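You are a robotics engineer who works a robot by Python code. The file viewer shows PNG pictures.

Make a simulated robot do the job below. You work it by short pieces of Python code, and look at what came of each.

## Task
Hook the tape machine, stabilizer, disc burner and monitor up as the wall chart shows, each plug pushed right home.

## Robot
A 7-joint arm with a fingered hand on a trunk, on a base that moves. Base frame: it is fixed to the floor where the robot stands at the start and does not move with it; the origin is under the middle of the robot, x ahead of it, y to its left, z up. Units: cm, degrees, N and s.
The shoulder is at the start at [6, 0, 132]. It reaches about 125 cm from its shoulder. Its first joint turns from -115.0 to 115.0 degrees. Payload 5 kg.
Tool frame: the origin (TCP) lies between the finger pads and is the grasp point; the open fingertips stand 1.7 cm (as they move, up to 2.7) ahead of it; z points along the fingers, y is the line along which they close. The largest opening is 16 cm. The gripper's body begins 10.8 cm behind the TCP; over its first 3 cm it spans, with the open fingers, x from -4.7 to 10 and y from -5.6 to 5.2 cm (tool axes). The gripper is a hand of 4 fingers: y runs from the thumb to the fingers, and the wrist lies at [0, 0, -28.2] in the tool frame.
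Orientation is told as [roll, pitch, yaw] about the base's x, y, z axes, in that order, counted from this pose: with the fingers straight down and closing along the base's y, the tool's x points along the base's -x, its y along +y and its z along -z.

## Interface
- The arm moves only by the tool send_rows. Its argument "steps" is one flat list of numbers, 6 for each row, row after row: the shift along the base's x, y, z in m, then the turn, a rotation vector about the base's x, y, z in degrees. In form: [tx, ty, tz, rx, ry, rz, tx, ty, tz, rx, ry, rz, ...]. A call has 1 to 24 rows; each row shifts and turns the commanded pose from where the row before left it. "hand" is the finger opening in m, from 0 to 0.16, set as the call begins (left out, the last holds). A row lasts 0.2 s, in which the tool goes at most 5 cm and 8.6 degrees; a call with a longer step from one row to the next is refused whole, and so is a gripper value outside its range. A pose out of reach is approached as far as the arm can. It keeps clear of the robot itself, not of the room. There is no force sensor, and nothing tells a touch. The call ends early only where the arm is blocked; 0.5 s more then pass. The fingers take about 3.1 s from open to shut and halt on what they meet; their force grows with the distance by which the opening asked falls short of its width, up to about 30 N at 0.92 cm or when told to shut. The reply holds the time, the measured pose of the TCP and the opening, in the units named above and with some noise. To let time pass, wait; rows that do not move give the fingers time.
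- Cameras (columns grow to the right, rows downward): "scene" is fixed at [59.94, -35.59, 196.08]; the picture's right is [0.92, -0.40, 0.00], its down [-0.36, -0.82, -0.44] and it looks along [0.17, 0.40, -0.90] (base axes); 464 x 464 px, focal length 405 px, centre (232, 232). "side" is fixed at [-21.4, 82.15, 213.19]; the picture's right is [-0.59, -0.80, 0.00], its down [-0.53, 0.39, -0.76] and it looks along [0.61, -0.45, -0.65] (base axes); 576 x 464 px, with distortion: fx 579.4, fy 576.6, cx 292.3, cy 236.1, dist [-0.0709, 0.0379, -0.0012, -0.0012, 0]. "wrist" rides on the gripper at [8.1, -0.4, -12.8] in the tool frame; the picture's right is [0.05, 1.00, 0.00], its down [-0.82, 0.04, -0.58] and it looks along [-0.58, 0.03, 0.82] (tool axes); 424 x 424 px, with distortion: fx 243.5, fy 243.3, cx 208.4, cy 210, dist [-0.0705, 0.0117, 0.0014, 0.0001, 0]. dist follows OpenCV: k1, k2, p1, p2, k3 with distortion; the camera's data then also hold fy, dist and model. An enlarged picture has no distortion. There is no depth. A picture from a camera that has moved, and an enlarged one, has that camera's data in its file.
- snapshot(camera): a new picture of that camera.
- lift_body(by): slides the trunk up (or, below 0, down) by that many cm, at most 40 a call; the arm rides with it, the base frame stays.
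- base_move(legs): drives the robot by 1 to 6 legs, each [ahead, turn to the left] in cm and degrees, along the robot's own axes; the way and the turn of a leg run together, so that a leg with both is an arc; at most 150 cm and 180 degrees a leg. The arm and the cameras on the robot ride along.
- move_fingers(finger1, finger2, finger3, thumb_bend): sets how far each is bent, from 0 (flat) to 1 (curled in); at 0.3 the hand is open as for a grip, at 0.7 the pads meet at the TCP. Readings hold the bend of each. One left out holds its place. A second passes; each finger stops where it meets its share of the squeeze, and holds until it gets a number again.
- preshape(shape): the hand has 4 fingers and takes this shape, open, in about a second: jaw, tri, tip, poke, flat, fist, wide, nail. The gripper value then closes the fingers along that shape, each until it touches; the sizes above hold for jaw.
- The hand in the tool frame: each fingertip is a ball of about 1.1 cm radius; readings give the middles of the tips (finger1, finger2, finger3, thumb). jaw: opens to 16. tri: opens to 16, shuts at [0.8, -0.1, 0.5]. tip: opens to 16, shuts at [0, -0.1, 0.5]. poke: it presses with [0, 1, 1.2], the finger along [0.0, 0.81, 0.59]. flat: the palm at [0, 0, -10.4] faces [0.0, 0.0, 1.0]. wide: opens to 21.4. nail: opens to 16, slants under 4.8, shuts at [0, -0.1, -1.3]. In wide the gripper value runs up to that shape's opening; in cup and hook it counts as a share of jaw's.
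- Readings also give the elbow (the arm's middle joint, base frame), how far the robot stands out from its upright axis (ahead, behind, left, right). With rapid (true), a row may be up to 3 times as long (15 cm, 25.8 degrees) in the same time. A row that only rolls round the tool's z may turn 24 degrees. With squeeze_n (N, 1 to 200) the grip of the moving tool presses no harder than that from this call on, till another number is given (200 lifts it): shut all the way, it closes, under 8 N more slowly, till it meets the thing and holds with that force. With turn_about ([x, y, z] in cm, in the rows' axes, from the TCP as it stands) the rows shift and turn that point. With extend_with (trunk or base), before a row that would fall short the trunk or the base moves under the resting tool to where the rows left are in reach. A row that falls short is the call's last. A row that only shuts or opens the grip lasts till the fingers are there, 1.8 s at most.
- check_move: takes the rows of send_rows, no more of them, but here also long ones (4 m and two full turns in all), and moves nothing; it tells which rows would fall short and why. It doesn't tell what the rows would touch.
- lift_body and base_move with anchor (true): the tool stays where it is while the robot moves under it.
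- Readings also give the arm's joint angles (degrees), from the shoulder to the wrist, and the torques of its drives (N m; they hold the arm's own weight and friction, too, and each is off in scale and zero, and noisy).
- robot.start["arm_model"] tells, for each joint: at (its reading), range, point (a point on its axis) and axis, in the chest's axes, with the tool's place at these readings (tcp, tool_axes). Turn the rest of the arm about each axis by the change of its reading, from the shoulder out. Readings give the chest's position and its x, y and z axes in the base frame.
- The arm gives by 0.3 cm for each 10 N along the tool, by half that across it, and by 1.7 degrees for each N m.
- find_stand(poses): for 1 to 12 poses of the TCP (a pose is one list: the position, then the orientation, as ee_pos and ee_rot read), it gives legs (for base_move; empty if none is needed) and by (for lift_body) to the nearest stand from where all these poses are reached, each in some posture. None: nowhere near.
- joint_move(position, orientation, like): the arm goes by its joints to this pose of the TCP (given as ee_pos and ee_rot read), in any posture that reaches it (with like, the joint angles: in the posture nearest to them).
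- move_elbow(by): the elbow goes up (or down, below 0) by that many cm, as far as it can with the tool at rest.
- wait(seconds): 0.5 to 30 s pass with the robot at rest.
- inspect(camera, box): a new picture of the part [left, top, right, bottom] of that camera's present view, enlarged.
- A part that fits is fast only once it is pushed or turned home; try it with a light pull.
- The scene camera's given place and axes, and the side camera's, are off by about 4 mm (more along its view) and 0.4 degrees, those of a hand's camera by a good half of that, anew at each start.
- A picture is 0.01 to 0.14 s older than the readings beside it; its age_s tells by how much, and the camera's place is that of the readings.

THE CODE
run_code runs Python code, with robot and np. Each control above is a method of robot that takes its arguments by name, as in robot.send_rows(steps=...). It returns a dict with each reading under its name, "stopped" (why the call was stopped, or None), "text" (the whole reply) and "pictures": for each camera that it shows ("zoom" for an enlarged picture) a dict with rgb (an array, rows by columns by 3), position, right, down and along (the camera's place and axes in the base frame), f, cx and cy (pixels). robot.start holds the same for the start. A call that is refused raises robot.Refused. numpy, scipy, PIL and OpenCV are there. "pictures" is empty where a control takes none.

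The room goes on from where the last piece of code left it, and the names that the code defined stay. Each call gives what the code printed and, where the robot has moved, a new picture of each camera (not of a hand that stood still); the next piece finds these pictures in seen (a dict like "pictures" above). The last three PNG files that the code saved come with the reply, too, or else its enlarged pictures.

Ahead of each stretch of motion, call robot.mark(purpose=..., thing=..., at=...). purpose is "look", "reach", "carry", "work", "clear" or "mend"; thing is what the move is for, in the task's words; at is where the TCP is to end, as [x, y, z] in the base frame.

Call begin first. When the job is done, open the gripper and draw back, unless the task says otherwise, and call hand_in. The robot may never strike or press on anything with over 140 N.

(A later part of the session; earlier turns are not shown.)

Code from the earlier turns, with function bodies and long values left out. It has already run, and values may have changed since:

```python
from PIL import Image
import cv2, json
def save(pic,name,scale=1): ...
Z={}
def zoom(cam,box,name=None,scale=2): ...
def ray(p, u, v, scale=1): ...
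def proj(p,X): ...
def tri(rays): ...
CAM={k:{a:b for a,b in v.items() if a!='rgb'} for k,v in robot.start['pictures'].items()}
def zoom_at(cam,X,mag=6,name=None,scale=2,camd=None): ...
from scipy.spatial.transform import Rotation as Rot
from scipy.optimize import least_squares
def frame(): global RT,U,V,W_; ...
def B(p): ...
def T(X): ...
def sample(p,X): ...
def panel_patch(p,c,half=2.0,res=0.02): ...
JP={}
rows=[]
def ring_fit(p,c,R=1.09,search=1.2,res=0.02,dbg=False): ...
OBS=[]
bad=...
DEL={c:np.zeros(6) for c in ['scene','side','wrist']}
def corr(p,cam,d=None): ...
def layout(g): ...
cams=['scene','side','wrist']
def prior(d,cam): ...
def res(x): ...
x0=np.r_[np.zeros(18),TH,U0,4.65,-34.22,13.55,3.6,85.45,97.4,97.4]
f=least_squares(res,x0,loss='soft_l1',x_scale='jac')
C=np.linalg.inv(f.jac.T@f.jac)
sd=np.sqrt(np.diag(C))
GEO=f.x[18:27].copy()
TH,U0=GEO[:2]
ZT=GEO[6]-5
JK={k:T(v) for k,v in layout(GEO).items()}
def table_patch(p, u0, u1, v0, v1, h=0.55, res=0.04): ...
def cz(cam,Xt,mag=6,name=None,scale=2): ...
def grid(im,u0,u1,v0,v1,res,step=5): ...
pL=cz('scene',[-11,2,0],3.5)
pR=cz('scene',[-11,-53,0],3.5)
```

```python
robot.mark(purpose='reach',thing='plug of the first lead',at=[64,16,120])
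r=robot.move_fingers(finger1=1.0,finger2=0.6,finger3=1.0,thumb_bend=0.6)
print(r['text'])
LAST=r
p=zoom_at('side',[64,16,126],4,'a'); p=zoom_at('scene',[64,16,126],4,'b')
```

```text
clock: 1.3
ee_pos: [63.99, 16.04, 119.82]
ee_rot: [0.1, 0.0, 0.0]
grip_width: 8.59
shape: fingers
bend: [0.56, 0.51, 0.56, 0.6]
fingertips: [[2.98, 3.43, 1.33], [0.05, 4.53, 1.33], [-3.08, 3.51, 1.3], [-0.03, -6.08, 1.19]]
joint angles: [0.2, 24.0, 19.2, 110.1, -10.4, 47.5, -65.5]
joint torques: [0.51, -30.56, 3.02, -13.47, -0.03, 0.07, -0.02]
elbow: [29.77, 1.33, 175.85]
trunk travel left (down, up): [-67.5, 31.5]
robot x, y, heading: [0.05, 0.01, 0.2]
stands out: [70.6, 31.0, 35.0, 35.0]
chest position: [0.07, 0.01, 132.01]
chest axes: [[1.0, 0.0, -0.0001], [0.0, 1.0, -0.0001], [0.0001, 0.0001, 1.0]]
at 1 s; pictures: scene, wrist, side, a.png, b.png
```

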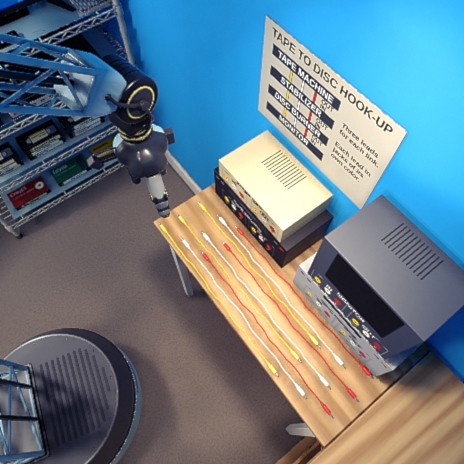

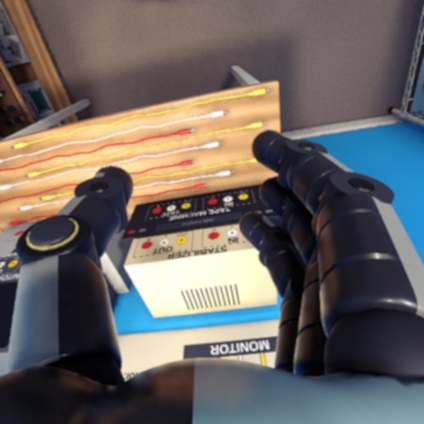

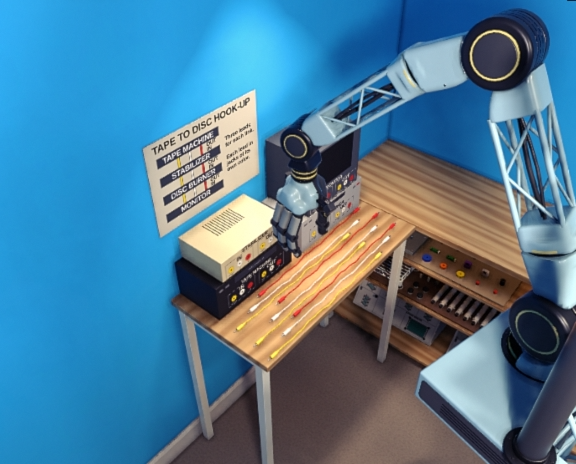

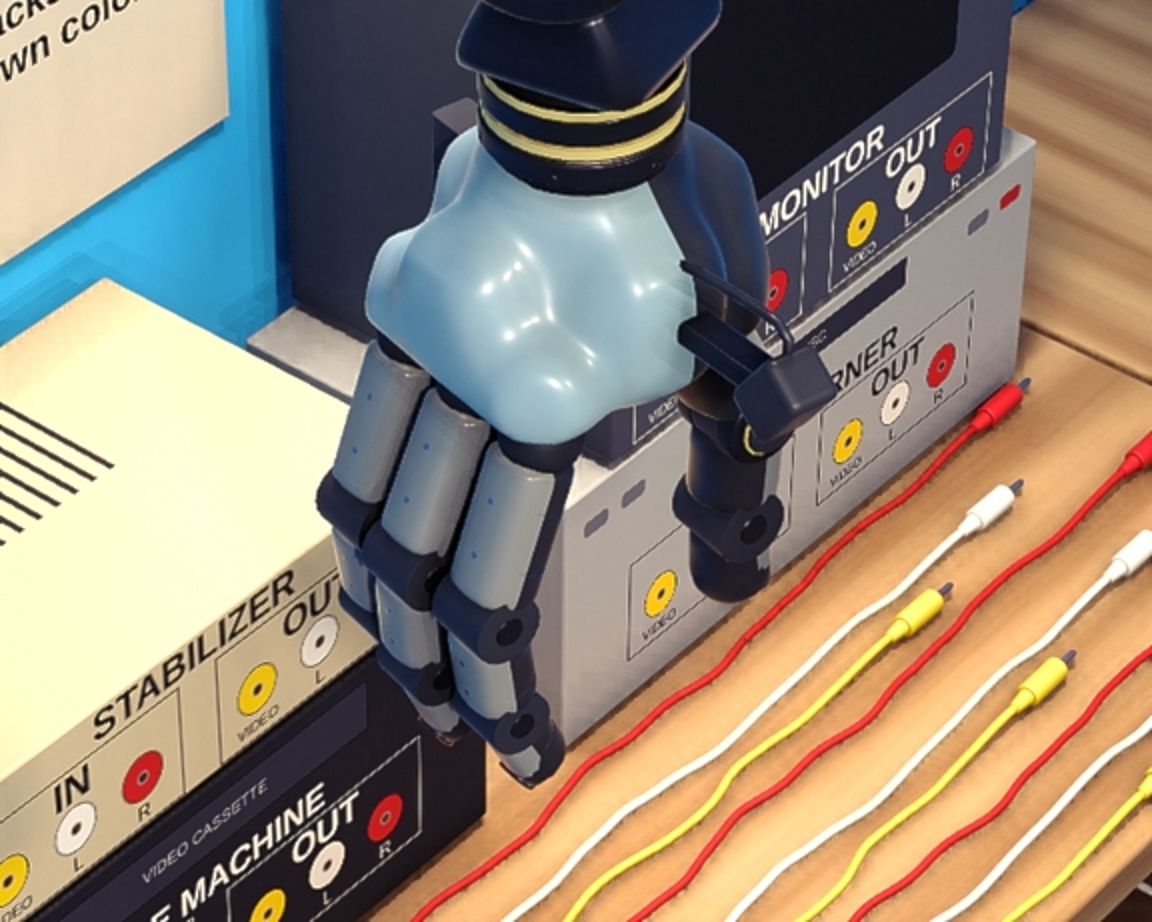

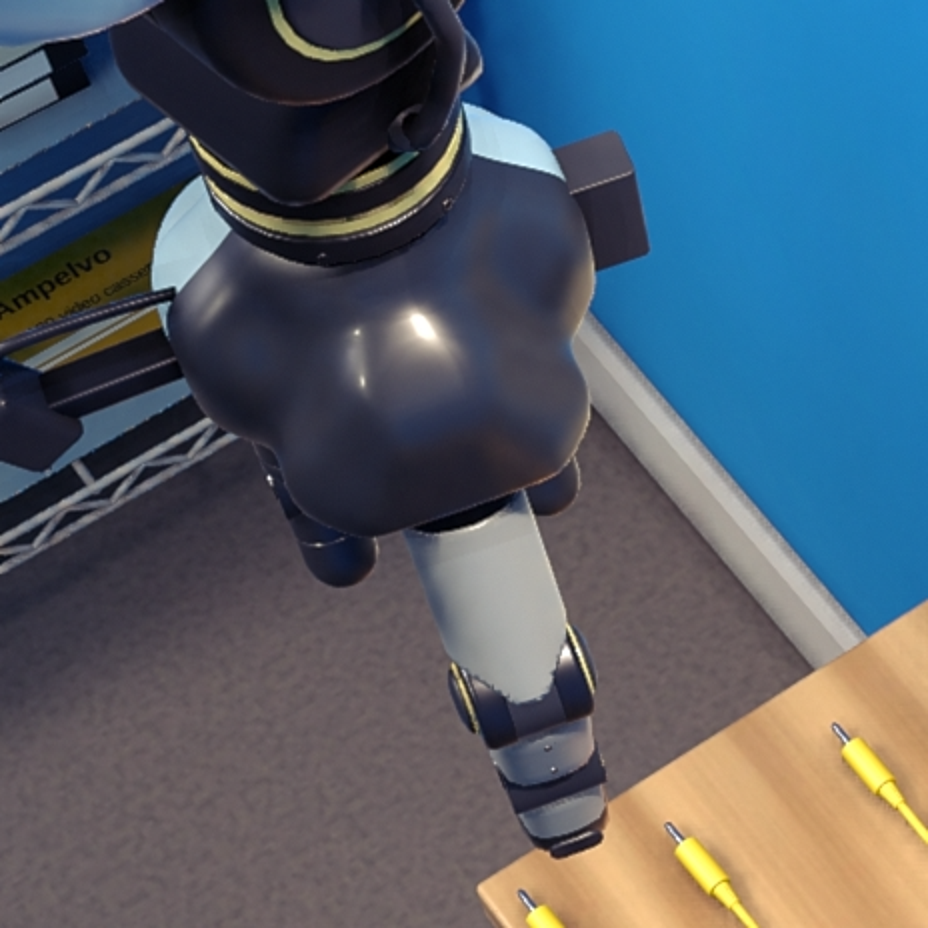

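```python
r=robot.snapshot(camera='wrist'); print(r['text']); print(r.keys())
r=robot.wait(seconds=1.0); print(r['text'])
p=zoom_at('side',[64,16,126],4,'a'); p=zoom_at('scene',[64,16,126],4,'b')
```

```text
taken
dict_keys(['stopped', 'text', 'taken', 'pictures'])
clock: 2.3
ee_pos: [63.99, 16.04, 119.82]
ee_rot: [0.2, 0.0, 0.0]
grip_width: 2.31
shape: fingers
bend: [0.79, 0.6, 0.79, 0.6]
fingertips: [[2.97, -1.16, -0.5], [-0.03, 3.06, 0.69], [-3.03, -1.13, -0.44], [0.0, -3.29, 0.53]]
joint angles: [0.2, 24.0, 19.2, 110.1, -10.4, 47.5, -65.5]
joint torques: [0.85, -30.23, 3.22, -12.94, -0.09, 0.07, -0.01]
elbow: [29.77, 1.33, 175.85]
trunk travel left (down, up): [-67.5, 31.5]
robot x, y, heading: [0.05, 0.01, 0.2]
stands out: [70.6, 31.0, 35.0, 35.0]
chest position: [0.07, 0.01, 132.01]
chest axes: [[1.0, 0.0, -0.0001], [0.0, 1.0, -0.0001], [0.0001, 0.0001, 1.0]]
at 2 s; pictures: scene, wrist, side, a.png, b.png
```

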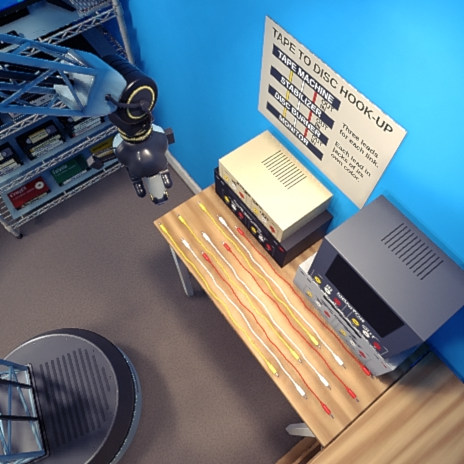

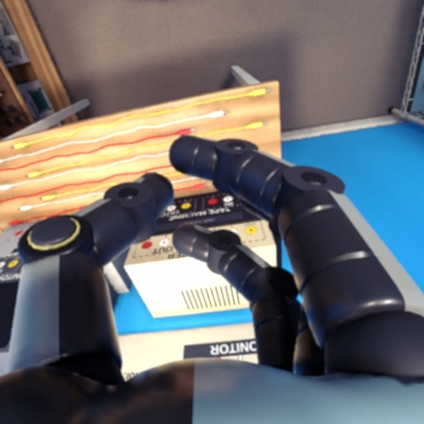

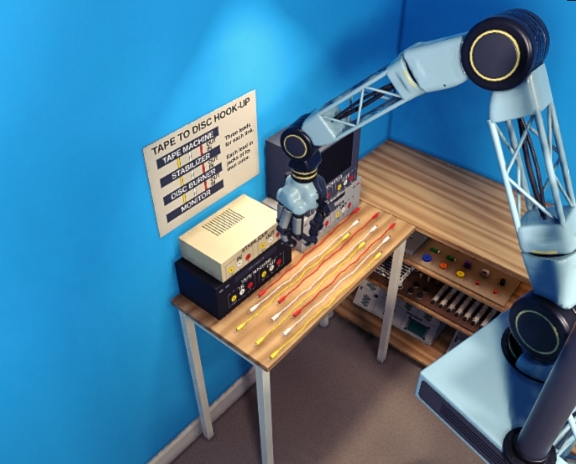

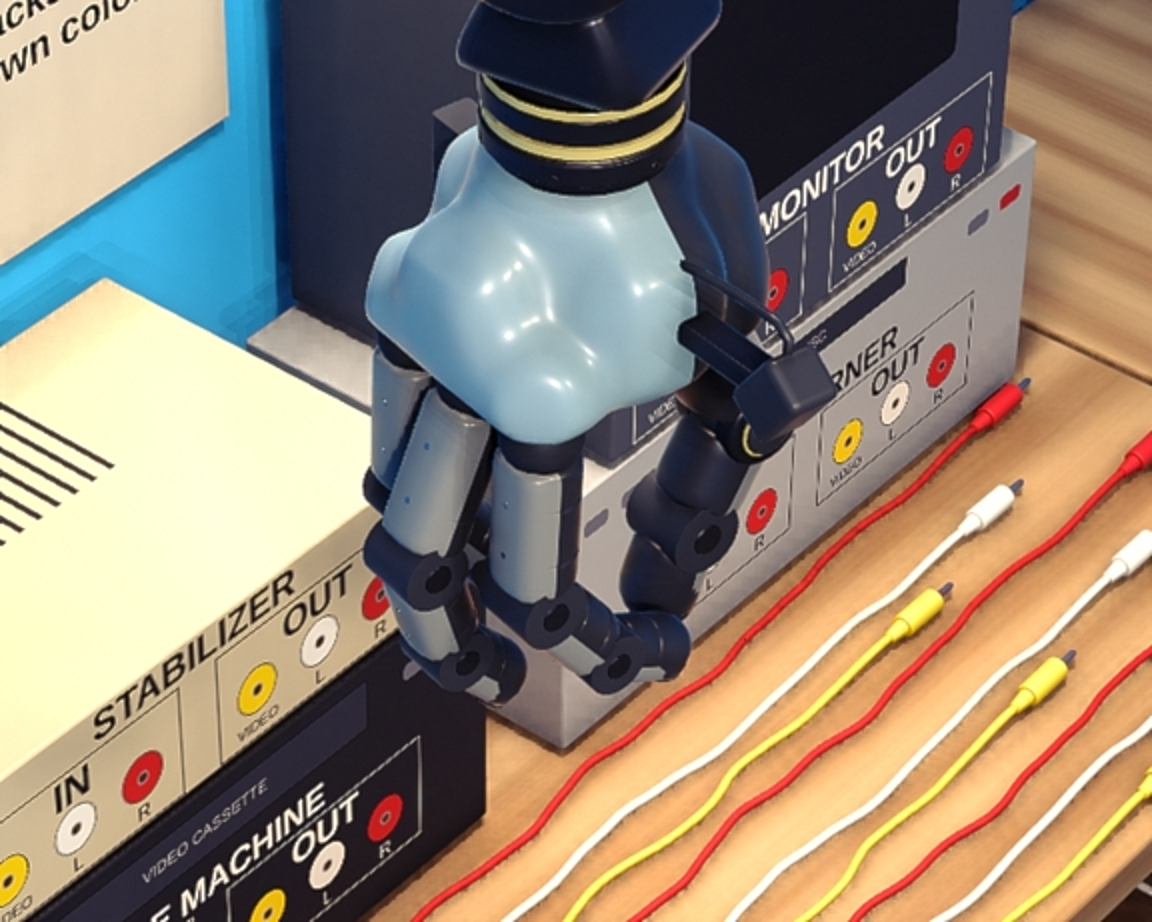

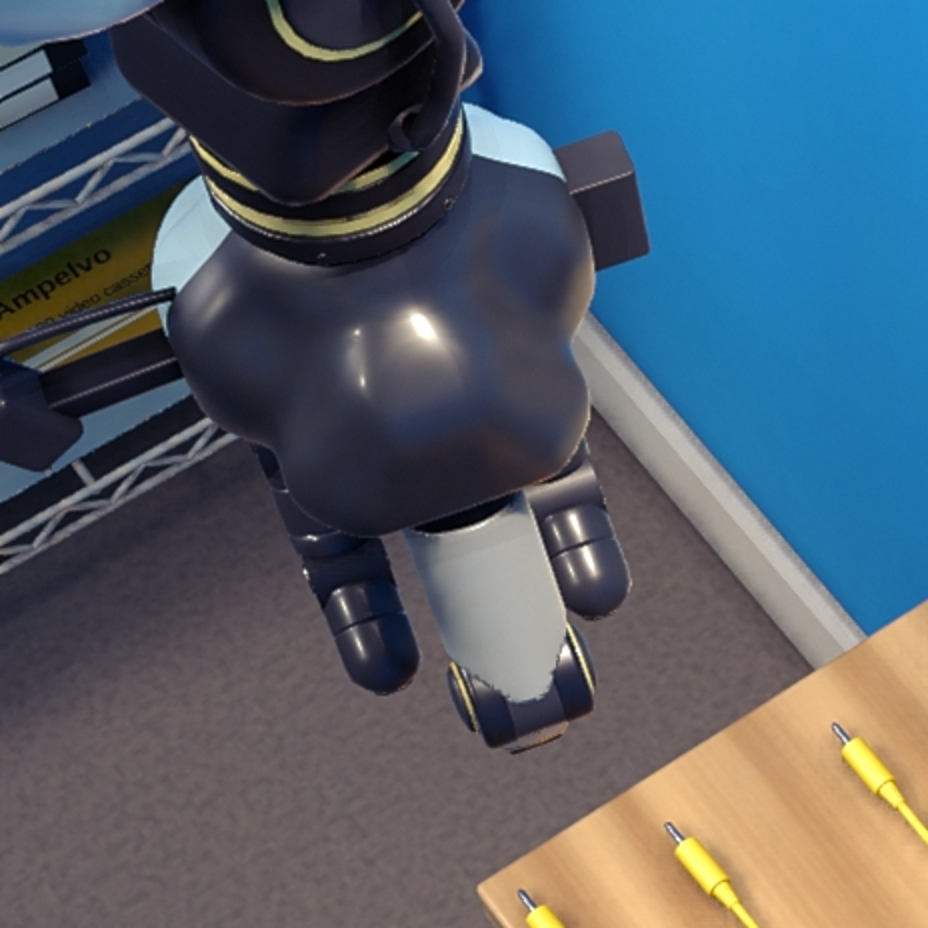

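```python
R0=np.diag([-1.,1,-1])
def R_of(rpy): return Rot.from_euler('xyz',rpy,degrees=True).as_matrix()@R0
def rpy_of(R): return Rot.from_matrix(R@R0.T).as_euler('xyz',degrees=True)
def handR(az,t,roll=0,pitch=0):
    # table axes. az: heading of the plug (0 = into the panel, 90 = left); t: tilt of the hand; roll about the plug's axis (+: hand leans to the plug's right)
    a=np.array([np.cos(np.radians(az)),np.sin(np.radians(az)),0]); z=np.array([0,0,1.]); t=np.radians(t)
    zt=np.sin(t)*a-np.cos(t)*z; xt=-np.cos(t)*a-np.sin(t)*z; yt=np.cross(zt,xt)
    R=np.stack([xt,yt,zt],1)
    R=Rot.from_rotvec(np.radians(roll)*a).as_matrix()@R
    return R
AM=robot.start['arm_model']
def fk(q,chest=np.array([0.07,0.01,132.01])):
    R=np.eye(3); t=np.zeros(3); pts=[]
    for i in range(7):
        p=np.array(AM['point'][i]); ax=np.array(AM['axis'][i]); ax=ax/np.linalg.norm(ax)
        pts.append(R@p+t+chest)
        Ri=Rot.from_rotvec(ax*np.radians(q[i]-AM['at'][i])).as_matrix()
        t=R@(p-Ri@p)+t; R=R@Ri
    return R@np.array(AM['tcp'])+t+chest, R@np.array(AM['tool_axes']).T, np.array(pts)
def ik(pos,R,q0,chest=np.array([0.07,0.01,132.01])):
    lo,hi=np.array(AM['range']).T
    def f(q):
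        p,Rr,_=fk(q,chest); return np.r_[p-pos,30*Rot.from_matrix(Rr@R.T).as_rotvec(),0.003*(q-q0)]
    s=least_squares(f,np.clip(q0,lo+1,hi-1),bounds=(lo,hi)); return s.x,np.linalg.norm(s.fun[:6])
q0=np.array(r['joint angles'])
for nm,P,Rr in [('L in',[-3,-5,1],handR(90,35,-15)),('L out',[-21,10,1],handR(90,35,0)),('R in',[-5,-60,1],handR(-90,35,15)),('R out',[-21,-44,1],handR(-90,35,0)),
   ('TO',[-2,-12,5],handR(0,35)),('SI',[-2,4,17],handR(0,35)),('BO',[-2,-55,5],handR(0,35)),('MI',[-2,-38,17],handR(0,35))]:
    q,e=ik(B(P),RT@Rr,q0); print(nm,q,round(e,2),'elbow',T(fk(q)[2][3]),'wrist',T(fk(q)[2][5]))
print(T(CAM['scene']['position']),T(CAM['side']['position']),T(r['ee_pos']))
```

```text
L in [  -4.66   75.3    -9.43   74.82 -110.    -50.21  -72.83] 0.01 elbow [-34.08  -9.94  60.52] wrist [ -8.98 -21.16  23.29]
L out [  28.96   84.24   49.64  100.83  -46.14   26.21 -160.8 ] 0.0 elbow [-43.77 -32.89  54.2 ] wrist [-20.99  -6.15  24.08]
R in [  1.23  85.77 -33.    58.13   5.65  14.85 -11.57] 0.0 elbow [-34.97 -16.65  52.04] wrist [-10.98 -43.84  23.29]
R out [-18.55  78.07 -38.51  92.5   14.71  10.33 -18.1 ] 0.0 elbow [-33.12   0.02  58.98] wrist [-21.   -27.84  24.07]
TO [ -3.43  63.54   1.33  97.87 -16.27 -16.57 -83.05] 0.0 elbow [-36.84  -9.69  70.35] wrist [-18.16 -12.    28.08]
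SI [-23.93  51.21  -6.96 104.2   -6.42 -10.05 -75.83] 0.0 elbow [-41.68   5.39  79.9 ] wrist [-18.16   4.    40.08]
BO [  44.44   83.32   38.89   60.72  -27.61   19.37 -125.18] 0.0 elbow [-54.06 -42.47  54.45] wrist [-18.15 -55.    28.08]
MI [ 35.09  61.56  29.25  87.94 -33.92   6.5  -97.58] 0.0 elbow [-51.05 -34.45  72.43] wrist [-18.16 -38.    40.08]
[-38.83 -48.81 116.03] [-89.86  84.88 133.14] [-22.62   0.38  39.77]
at 2 s; pictures: none, as the robot has not moved
```

```python
POS=[('L in',[-3,-5,1],handR(90,35,-15)),('L out',[-21,10,1],handR(90,35,0)),('R in',[-5,-60,1],handR(-90,35,15)),('R out',[-21,-44,1],handR(-90,35,0)),
   ('TO',[-2,-12,5],handR(0,35)),('SI',[-2,4,17],handR(0,35)),('BO',[-2,-55,5],handR(0,35)),('MI',[-2,-38,17],handR(0,35))]
def ik2(pos,R,chest):
    lo,hi=np.array(AM['range']).T
    def f(q):
        p,Rr,_=fk(q,chest); return np.r_[p-pos,30*Rot.from_matrix(Rr@R.T).as_rotvec(),0.02*q[2]]
    s=least_squares(f,np.array([0,55,0,90,0,30,-70.]),bounds=(lo,hi)); return s.x,np.linalg.norm(s.fun[:6])
for dz in (-20,-30):
    ch=np.array([0.07,0.01,132.01+dz]); print(dz)
    for nm,P,Rr in POS:
        q,e=ik2(B(P),RT@Rr,ch); print(' ',nm,q.round(0),round(e,2),'elbow',T(fk(q,ch)[2][3]).round(0))
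```

```text
-20
  L in [   1.   56.    0.   85. -127.  -50.  -59.] 0.0 elbow [-40. -13.  56.]
  L out [  29.   61.   52.  110.  -19.   30. -172.] 0.05 elbow [-48. -30.  54.]
  R in [ 17.  63.  -0.  70. -55.  28.  20.] 0.0 elbow [-43. -25.  51.]
  R out [  9.  49.  -0. 101. -68.  35.  36.] 0.0 elbow [-46. -17.  62.]
  TO [ -4.  44.   0. 105. -60.  -6. -38.] 0.0 elbow [-46.  -8.  65.]
  SI [-19.  33.   0. 105. -22.   8. -65.] 0.0 elbow [-52.   1.  71.]
  BO [  26.   60.    0.   69.   45.   31. -165.] 0.0 elbow [-48. -30.  54.]
  MI [  16.   41.    0.   89.   43.   24. -155.] 0.0 elbow [-51. -19.  67.]
-30
  L in [  40.   75.   74.   86.  -42.   51. -172.] 0.11 elbow [-51. -38.  34.]
  L out [  33.   53.   58.  110.  -12.   37. -172.] 0.06 elbow [-52. -29.  50.]
  R in [ 17.  55.  -0.  71. -47.  32.  10.] 0.0 elbow [-45. -24.  47.]
  R out [  9.  40.  -0. 102. -58.  38.  24.] 0.0 elbow [-50. -15.  58.]
  TO [  -4.   35.    0.  104.   43.    8. -140.] 0.0 elbow [-51.  -7.  60.]
  SI [-19.  26.   0. 102.  -9.  17. -77.] 0.0 elbow [-57.   1.  65.]
  BO [  26.   53.    0.   69.   38.   36. -157.] 0.0 elbow [-50. -29.  49.]
  MI [  16.   35.    0.   86.   32.   32. -143.] 0.0 elbow [-54. -17.  60.]
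at 2 s; pictures: none, as the robot has not moved
```

```python
r=robot.wait(seconds=1.2); print(r['bend'],r['fingertips'],r['grip_width'])
p=zoom_at('side',[64,16,126],4,'a'); p=zoom_at('wrist',[64,16,120],1.5,'b')
```

```text
[0.89, 0.6, 0.89, 0.6] [[3.01, -2.47, -2.48], [-0.03, 3.06, 0.69], [-3.07, -2.51, -2.47], [0.02, -3.27, 0.42]] 2.81
at 4 s; pictures: scene, wrist, side, a.png, b.png
```

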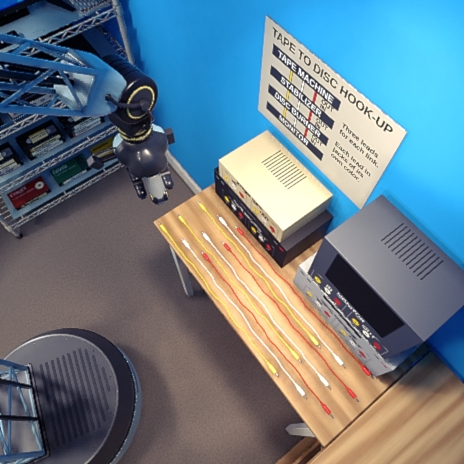

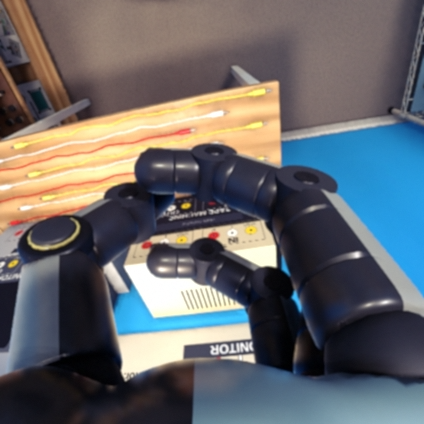

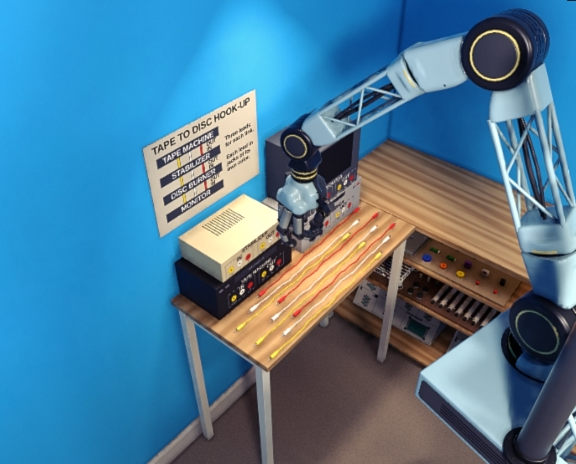

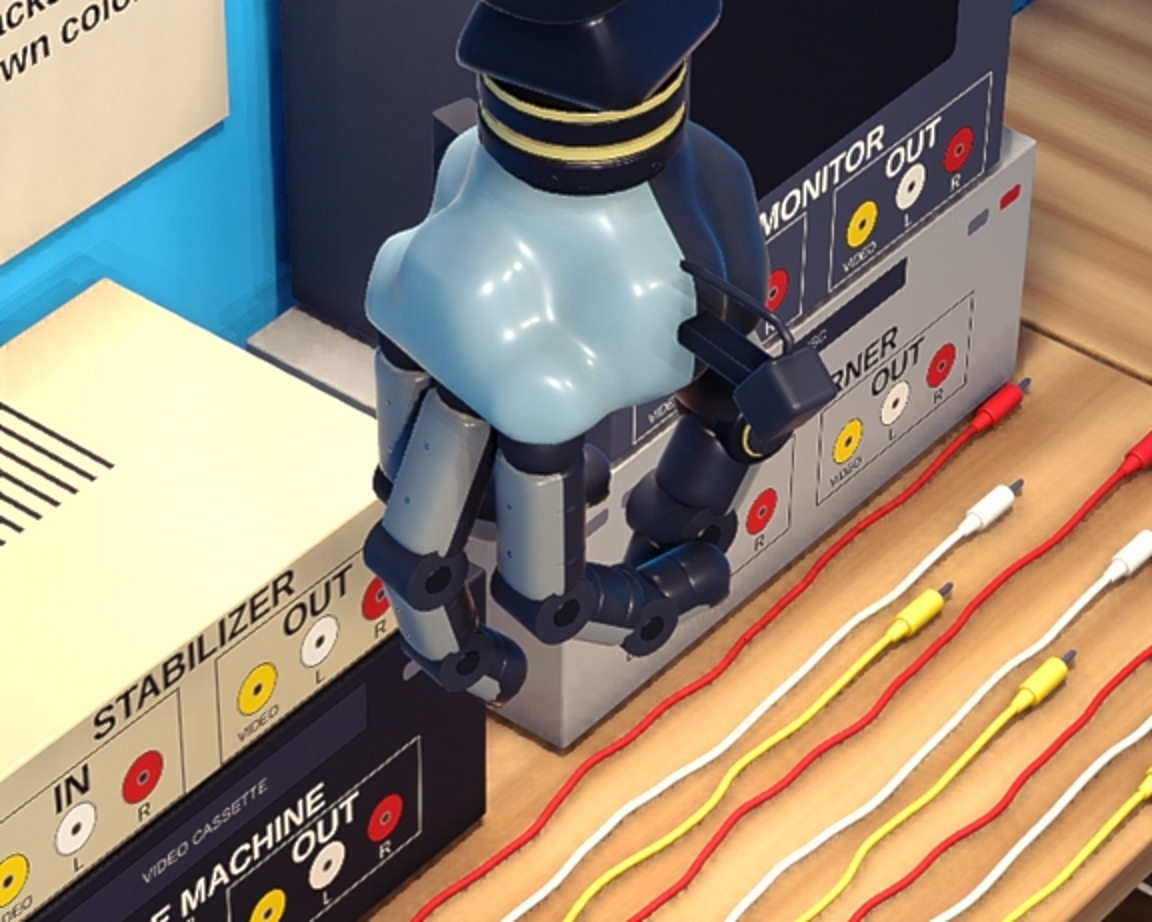

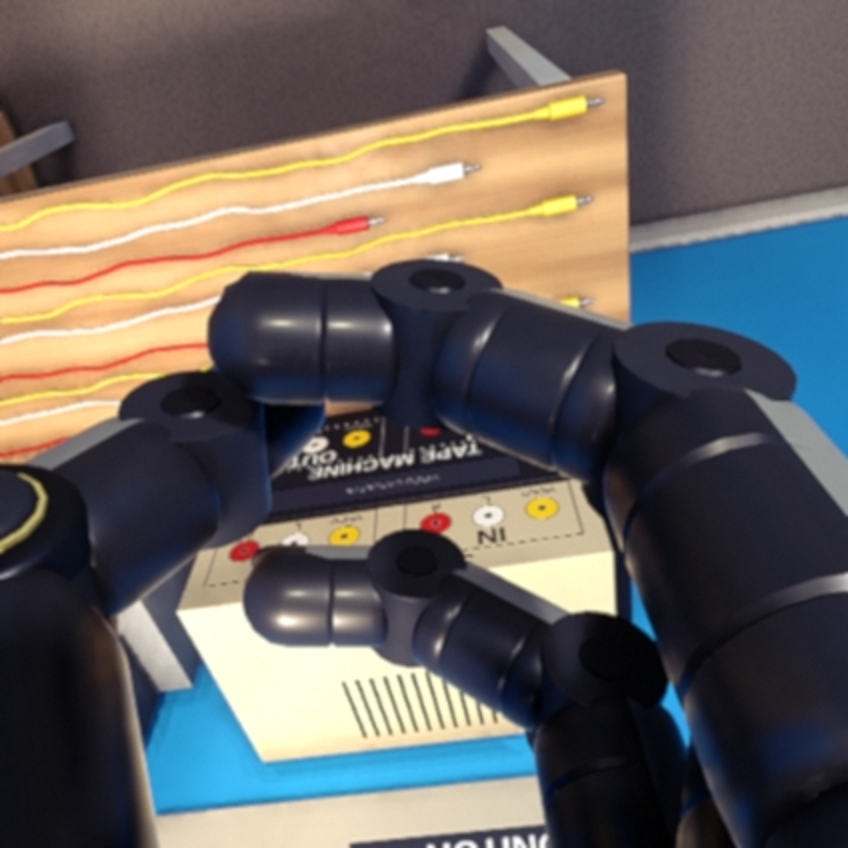

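```python
from scipy.spatial.transform import Slerp
CMD={'p':np.array(r['ee_pos'],float),'R':R_of([0.15,0,0])}
def cur(pt=np.zeros(3)):
    return T(CMD['p']+CMD['R']@pt), RT.T@CMD['R']
def meas(r,pt=np.zeros(3)):
    R=R_of(r['ee_rot']); return T(np.array(r['ee_pos'])+R@pt), RT.T@R
def plan(wps,pt=np.zeros(3),vmax=3.5,wmax=7.0,blend=0.35,acc=1.2,vend=None):
    """wps: list of (pos in table frame of tool point pt, R in table axes). Rounded corners, eased ends. Gives poses of the TCP, one for each row."""
    P0,Rr0=cur(pt); Ps=[P0]+[np.array(w[0],float) for w in wps]; Rs=[Rr0]+[w[1] for w in wps]
    # dense polyline with rounded corners
    def seg(i,s):
        return Ps[i]*(1-s)+Ps[i+1]*s, Rot.from_rotvec(s*Rot.from_matrix(Rs[i+1]@Rs[i].T).as_rotvec()).as_matrix()@Rs[i]
    def mix(a,b,s): return a[0]*(1-s)+b[0]*s, Rot.from_rotvec(s*Rot.from_matrix(b[1]@a[1].T).as_rotvec()).as_matrix()@a[1]
    n=len(Ps)-1; L=[max(np.linalg.norm(Ps[i+1]-Ps[i]),0.2*np.degrees(Rot.from_matrix(Rs[i+1]@Rs[i].T).magnitude()),1e-6) for i in range(n)]
    D=[]; 
    cut=[blend*min(L[i],L[i+1]) for i in range(n-1)]
    for i in range(n):
        a=cut[i-1]/L[i] if i>0 else 0; b=1-cut[i]/L[i] if i<n-1 else 1
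        for s in np.linspace(a,b,40): D.append(seg(i,s))
        if i<n-1:
            A=seg(i,b); Cn=seg(i+1,cut[i]/L[i+1]); M=(Ps[i+1],Rs[i+1])
            for s in np.linspace(0,1,20)[1:-1]: D.append(mix(mix(A,M,s),mix(M,Cn,s),s))
    tcp=np.array([d[0]-d[1]@pt for d in D]); rots=Rot.from_matrix(np.array([d[1] for d in D]))
    ds=np.maximum(np.linalg.norm(np.diff(tcp,axis=0),axis=1),np.degrees((rots[1:]*rots[:-1].inv()).magnitude())*vmax/wmax)+1e-9
    S=np.r_[0,np.cumsum(ds)]; tot=S[-1]
    ve=acc*0.4 if vend is None else vend
    ss=np.linspace(0,tot,400); v=np.minimum(vmax,np.minimum(np.sqrt(2*acc*ss+(0.4*acc)**2),np.sqrt(2*acc*(tot-ss)+ve**2)))
    tt=np.r_[0,np.cumsum(np.diff(ss)/(0.5*(v[1:]+v[:-1])))]; N=max(1,int(np.ceil(tt[-1])))
    sk=np.interp(np.linspace(0,tt[-1],N+1)[1:],tt,ss); sk=np.minimum(sk,S[-1])
    pos=np.stack([np.interp(sk,S,tcp[:,j]) for j in range(3)],1); Rk=Slerp(S,rots)(sk).as_matrix()
    return list(zip(pos,Rk))
def to_rows(poses,p=None,R=None):
    p=CMD['p'] if p is None else p; R=CMD['R'] if R is None else R; rows=[]
    for P,Rr in poses:
        pb=B(P); Rb=RT@Rr
        rows.append(np.r_[(pb-p)/100,np.degrees(Rot.from_matrix(Rb@R.T).as_rotvec())]); p,R=pb,Rb
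    return np.array(rows)
def send(poses,**kw):
    global LAST
    for i in range(0,len(poses),24):
        part=poses[i:i+24]; rows=to_rows(part)
        r=robot.send_rows(steps=[round(float(x),6) for x in rows.ravel()],**kw); LAST=r
        if r['stopped']:
            print('STOPPED',r['stopped'],r['text']); CMD['p']=np.array(r['ee_pos'],float); CMD['R']=R_of(r['ee_rot']); return r
        CMD['p']=B(part[-1][0]); CMD['R']=RT@part[-1][1]
    return r
def check(poses):
    rows=to_rows(poses[:24]); return robot.check_move(steps=[round(float(x),6) for x in rows.ravel()])['text']
def report(r=None):
    r=r or LAST; P,Rr=meas(r); Pc,Rc=cur()
    print('t',r['clock'],'TCP',P,'err',P-Pc,'rot err',np.degrees(Rot.from_matrix(Rr@Rc.T).as_rotvec()),'bend',r['bend'],'tips',r['fingertips'],'\n q',r['joint angles'],'tq',r['joint torques'],'elbow',T(r['elbow']).round(0),'chest',r['chest position'])
def mark(purpose,thing,poses=None,at=None):
    at=B(poses[-1][0]) if poses is not None else (B(at) if at is not None else CMD['p'])
    robot.mark(purpose=purpose,thing=thing,at=[round(float(x),1) for x in at])
ps=plan([([-10,-4,13],handR(90,38,15))])
print(len(ps)); print(check(ps))
print('wrist at',ps[-1][0]+ps[-1][1]@np.array([0,0,-28.2]))
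```

```text
18
every row is in reach
fingertips at the last pose, as now bent (base frame): [[80.5, 11.5, 92.5], [74.1, 14.4, 93.3], [80.3, 16.3, 96.1], [80.2, 15.7, 91.9]]
wrist at [ -4.25 -21.36  34.46]
at 4 s; pictures: scene, wrist, side
```

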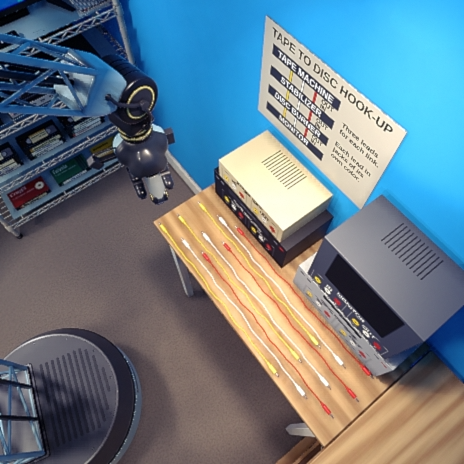

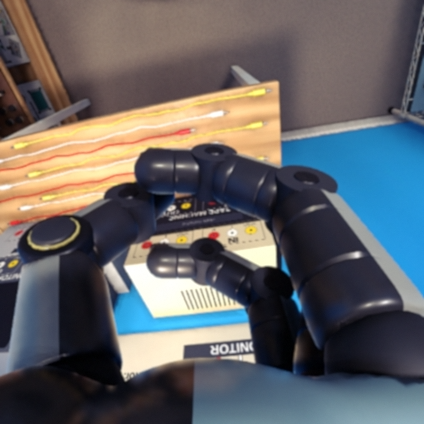

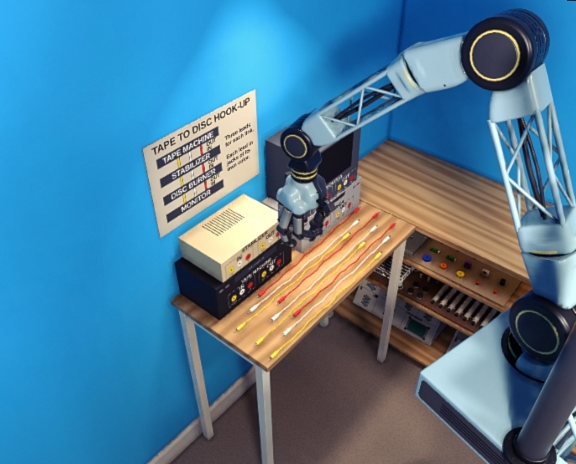

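```python
ps=plan([([-10,-4,12],handR(90,38,-15))])
print('wrist at',ps[-1][0]+ps[-1][1]@np.array([0,0,-28.2]))
mark('reach','left plug of the first lead',ps)
r=send(ps); report()
p=cz('side',[-10,-7,15],3.5,'a'); p=cz('scene',[-10,-7,15],3,'b'); zoom('wrist',[62,62,362,362],'c')
```

```text
wrist at [-15.75 -21.36  33.46]
t 8.0 TCP [-10.14  -3.86  11.97] err [-0.14  0.14 -0.03] rot err [-0.2   0.03 -0.03] bend [1.0, 0.6, 1.0, 0.62] tips [[3.05, -2.45, -5.3], [-0.03, 3.06, 0.69], [-3.01, -2.5, -5.26], [0.0, -2.23, -0.44]] 
 q [45.4, 90.7, 69.1, 93.4, -55.8, 41.2, -172.4] tq [0.54, -40.3, 18.32, 0.53, 0.76, -0.81, 0.0] elbow [-54. -43.  50.] chest [-0.09, 0.09, 132.18]
at 8 s; pictures: scene, wrist, side, a.png, b.png, c.png
```

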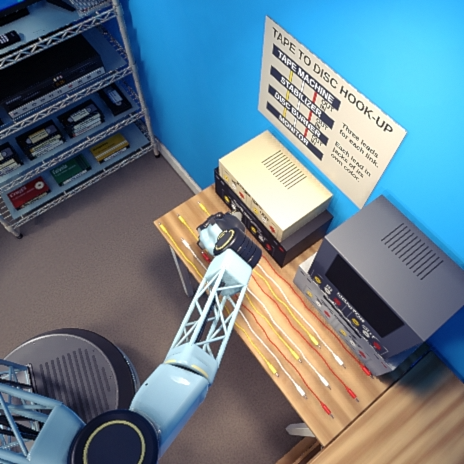

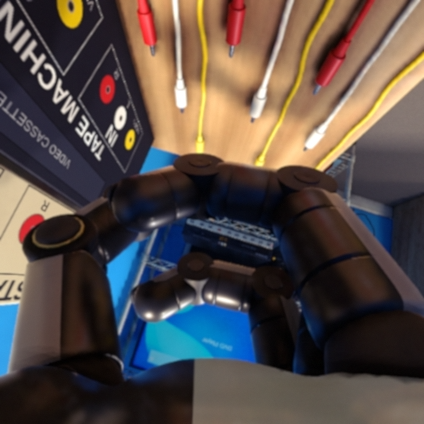

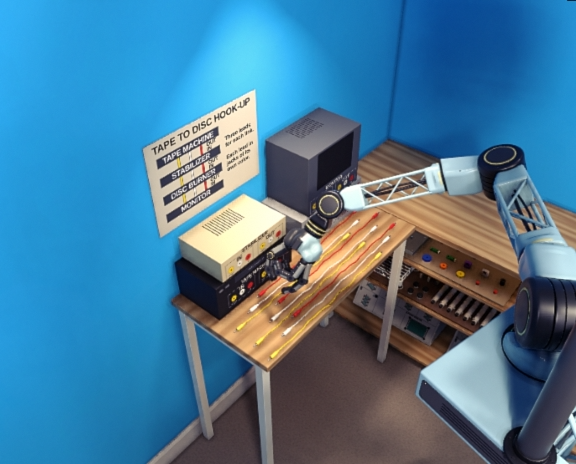

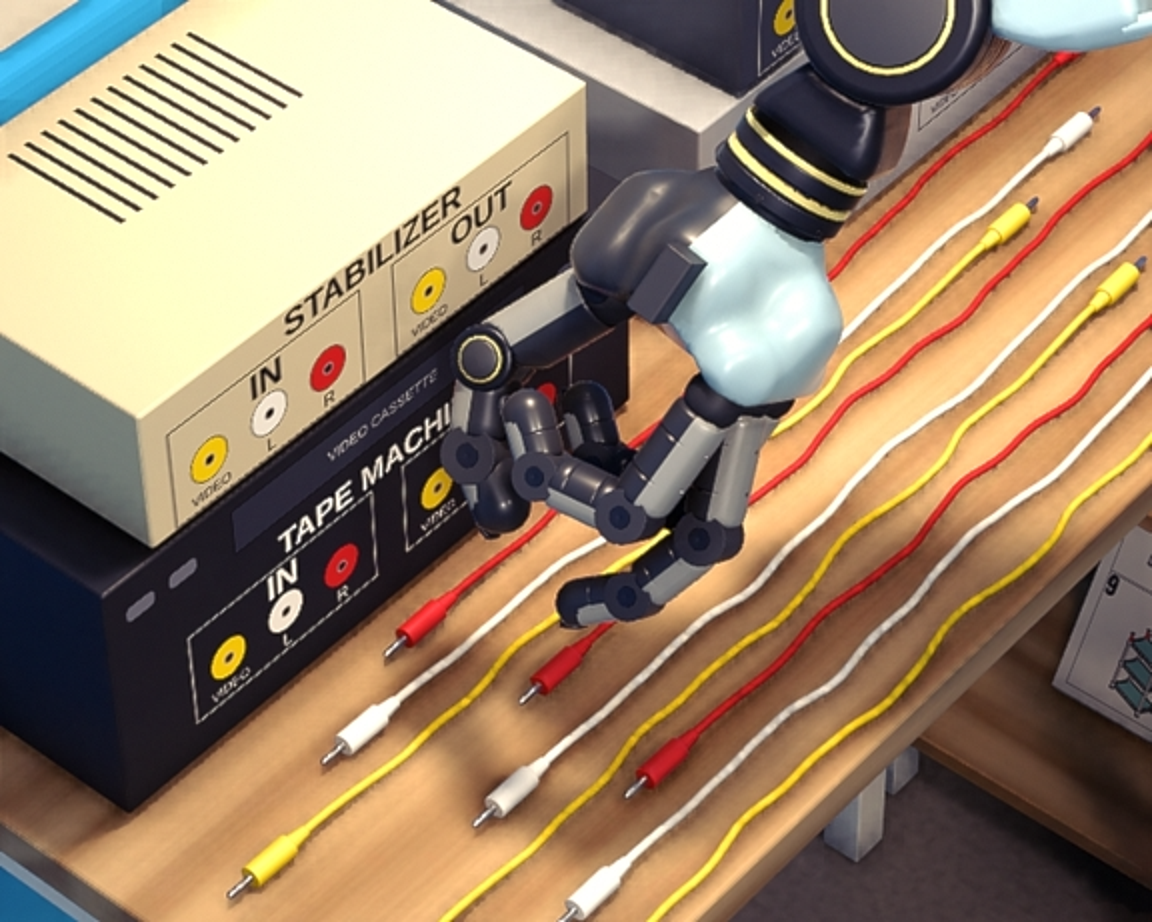

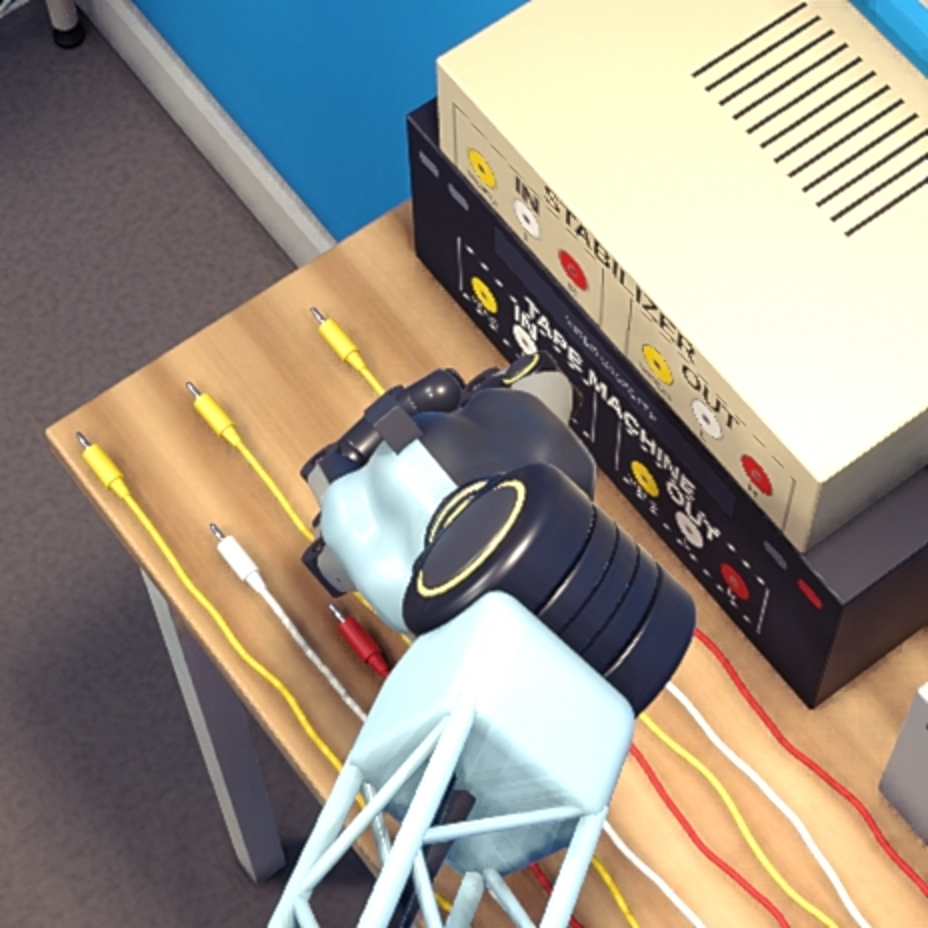

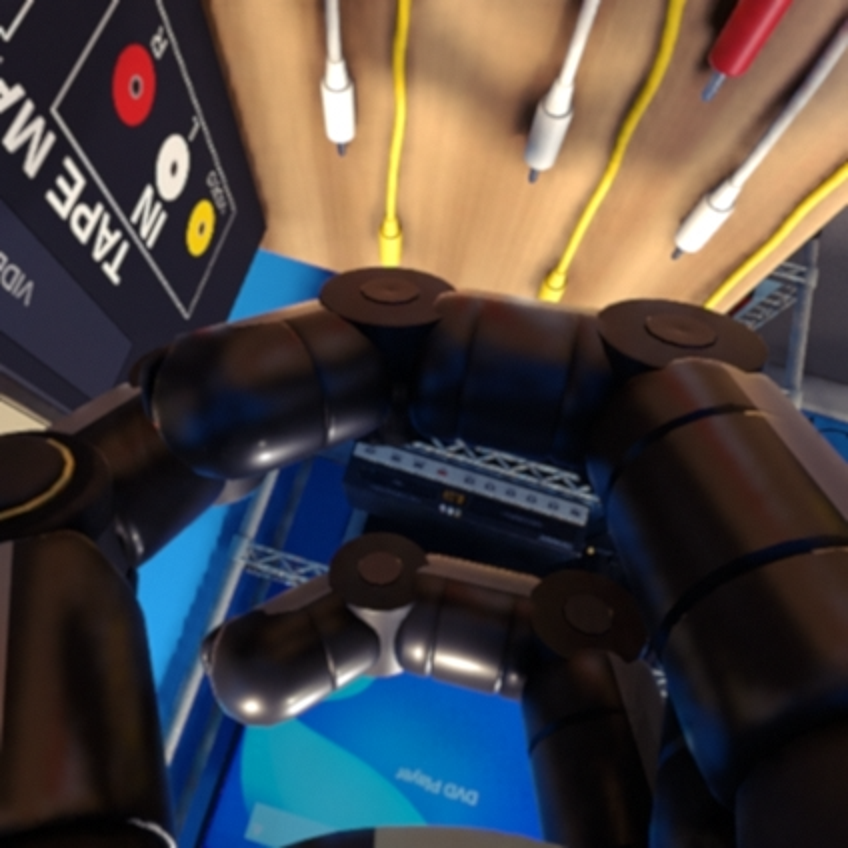

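```python
w0=CAM['wrist']; Rs=R_of(robot.start['ee_rot']); ps0=np.array(robot.start['ee_pos'])
WT=dict(w0); WT['position']=Rs.T@(w0['position']-ps0)
for k in ('right','down','along'): WT[k]=Rs.T@w0[k]
print(WT)
def on_x(u,v,x):
    o,d=ray(WT,u,v); return (o+d*(x-o[0])/d[0])[1:]
for nm,x,pts in [('f1 .3',4.3,[(380,157),(405,192)]),('th .3',1.35,[(38,193),(36,236)]),('th .6',1.35,[(127,191),(52,233)]),('f1 .79',4.3,[(234,145),(312,178)]),('f1 .89',4.3,[(213,150),(308,178)]),('f1 1',4.3,[(198,164),(307,178)]),('f3 1',-1.7,[(196,265),(271,281)])]:
    print(nm,[on_x(u,v,x) for u,v in pts])
sc=corr(CAM['scene'],'scene'); sd_=corr(CAM['side'],'side')
def tri2(a,b): 
    X,e=tri([ray(sc,*a),ray(sd_,*b)]); return T(X),e
print('monitor top front left',tri2((325,237),(305,160)),'top front right',tri2((424,343),(361,124)))
print('stab top front left',tri2((218.5,161),(222,268)),'right',tri2((281,229.5),(286,214)))
r=robot.snapshot(camera='wrist')
cz('side',[-7,-7,15],6,'a'); cz('side',[-15,-22,32],4,'b')
```

```text
{'position': array([  8.25,  -0.52, -12.77]), 'right': array([0.05, 1.  , 0.  ]), 'down': array([-0.82,  0.04, -0.58]), 'along': array([-0.58,  0.03,  0.82]), 'f': 243.5, 'cx': 208.4, 'cy': 210.0, 'fy': 243.3, 'dist': array([-0.07,  0.01,  0.  ,  0.  ,  0.  ]), 'model': 'radial', 'age_s': 0.015}
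f1 .3 [array([ 7.91, -2.1 ]), array([ 6.83, -5.46])]
th .3 [array([-9.22, -2.09]), array([-7.37, -5.4 ])]
th .6 [array([-4.59, -1.52]), array([-6.8 , -5.16])]
f1 .79 [array([ 0.86, -1.81]), array([ 3.52, -4.8 ])]
f1 .89 [array([-0.13, -2.58]), array([ 3.36, -4.82])]
f1 1 [array([-0.73, -4.12]), array([ 3.32, -4.82])]
f3 1 [array([-0.68, -3.82]), array([ 3.21, -4.73])]
monitor top front left (array([  0.9 , -30.91,  36.15]), [0.43, 0.43]) top front right (array([  0.12, -59.15,  36.58]), [0.16, 0.16])
stab top front left (array([-0.17,  8.07, 20.91]), [0.31, 0.31]) right (array([ -0.52, -19.76,  23.01]), [0.1, 0.1])
at 8 s; pictures: a.png, b.png
```

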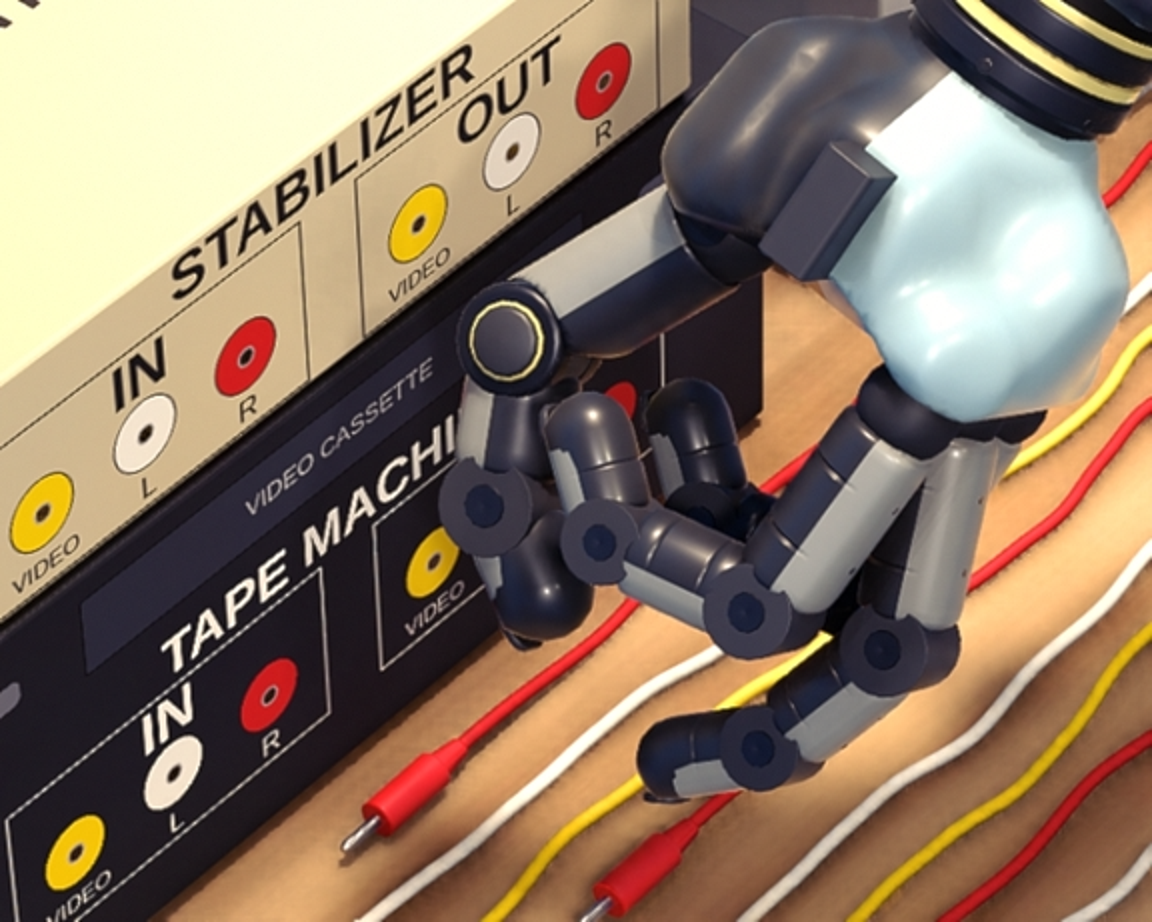

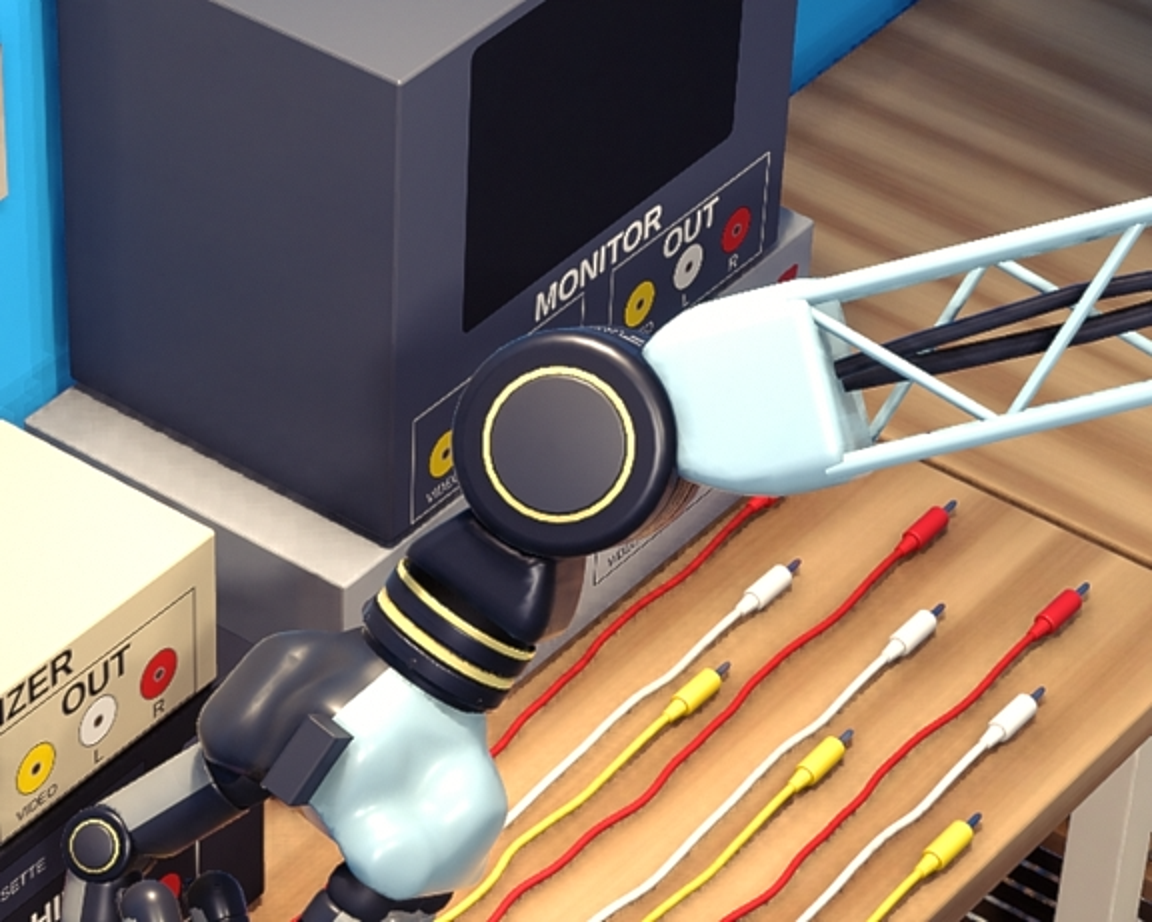

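```python
def tool_cam(p,r=None):
    r=r or LAST; R=R_of(r['ee_rot']); q=dict(p); q['position']=R.T@(np.array(p['position'])-np.array(r['ee_pos']))
    for k in ('right','down','along'): q[k]=R.T@np.array(p[k])
    return q
pa=tool_cam(corr(Z['a'],'side'))
def on_xp(p,u,v,x,s=2):
    o,d=ray(p,u,v,s); return (o+d*(x-o[0])/d[0])[1:]
for nm,u,v,x in [('th PIP',507,338,-1.5),('th DIP',485,506,-1.3),('f2 PIP',883,648,-1.3),('f2 DIP',757,748,-1.25),('f3 PIP',745,610,-4.3),('f3 DIP',599,545,-4.25),('th nail',520,643,0),('f2 nail',648,797,0),('f2 nail back',680,800,0)]:
    print(nm,on_xp(pa,u,v,x))
im=cv2.resize(np.asarray(pa['rgb']).astype(np.uint8),None,fx=2,fy=2,interpolation=cv2.INTER_CUBIC)
for tpt in LAST['fingertips']:
    uv=proj(pa,np.array(tpt))[0]*2; d=(np.array(tpt)-pa['position'])@pa['along']
    cv2.circle(im,(int(uv[0]),int(uv[1])),int(1.1/d*pa['f']*2),(0,255,0),1)
Image.fromarray(im[250:850,400:1000]).resize((1000,1000),Image.BICUBIC).save('a.png')
```

```text
th PIP [-5.92 -5.69]
th DIP [-4.02 -1.93]
f2 PIP [ 6.29 -5.67]
f2 DIP [ 5.15 -1.66]
f3 PIP [ 3.77 -5.16]
f3 DIP [-0.14 -4.05]
th nail [-1.68  0.66]
f2 nail [3.27 1.56]
f2 nail back [3.98 1.08]
at 8 s; pictures: a.png
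```

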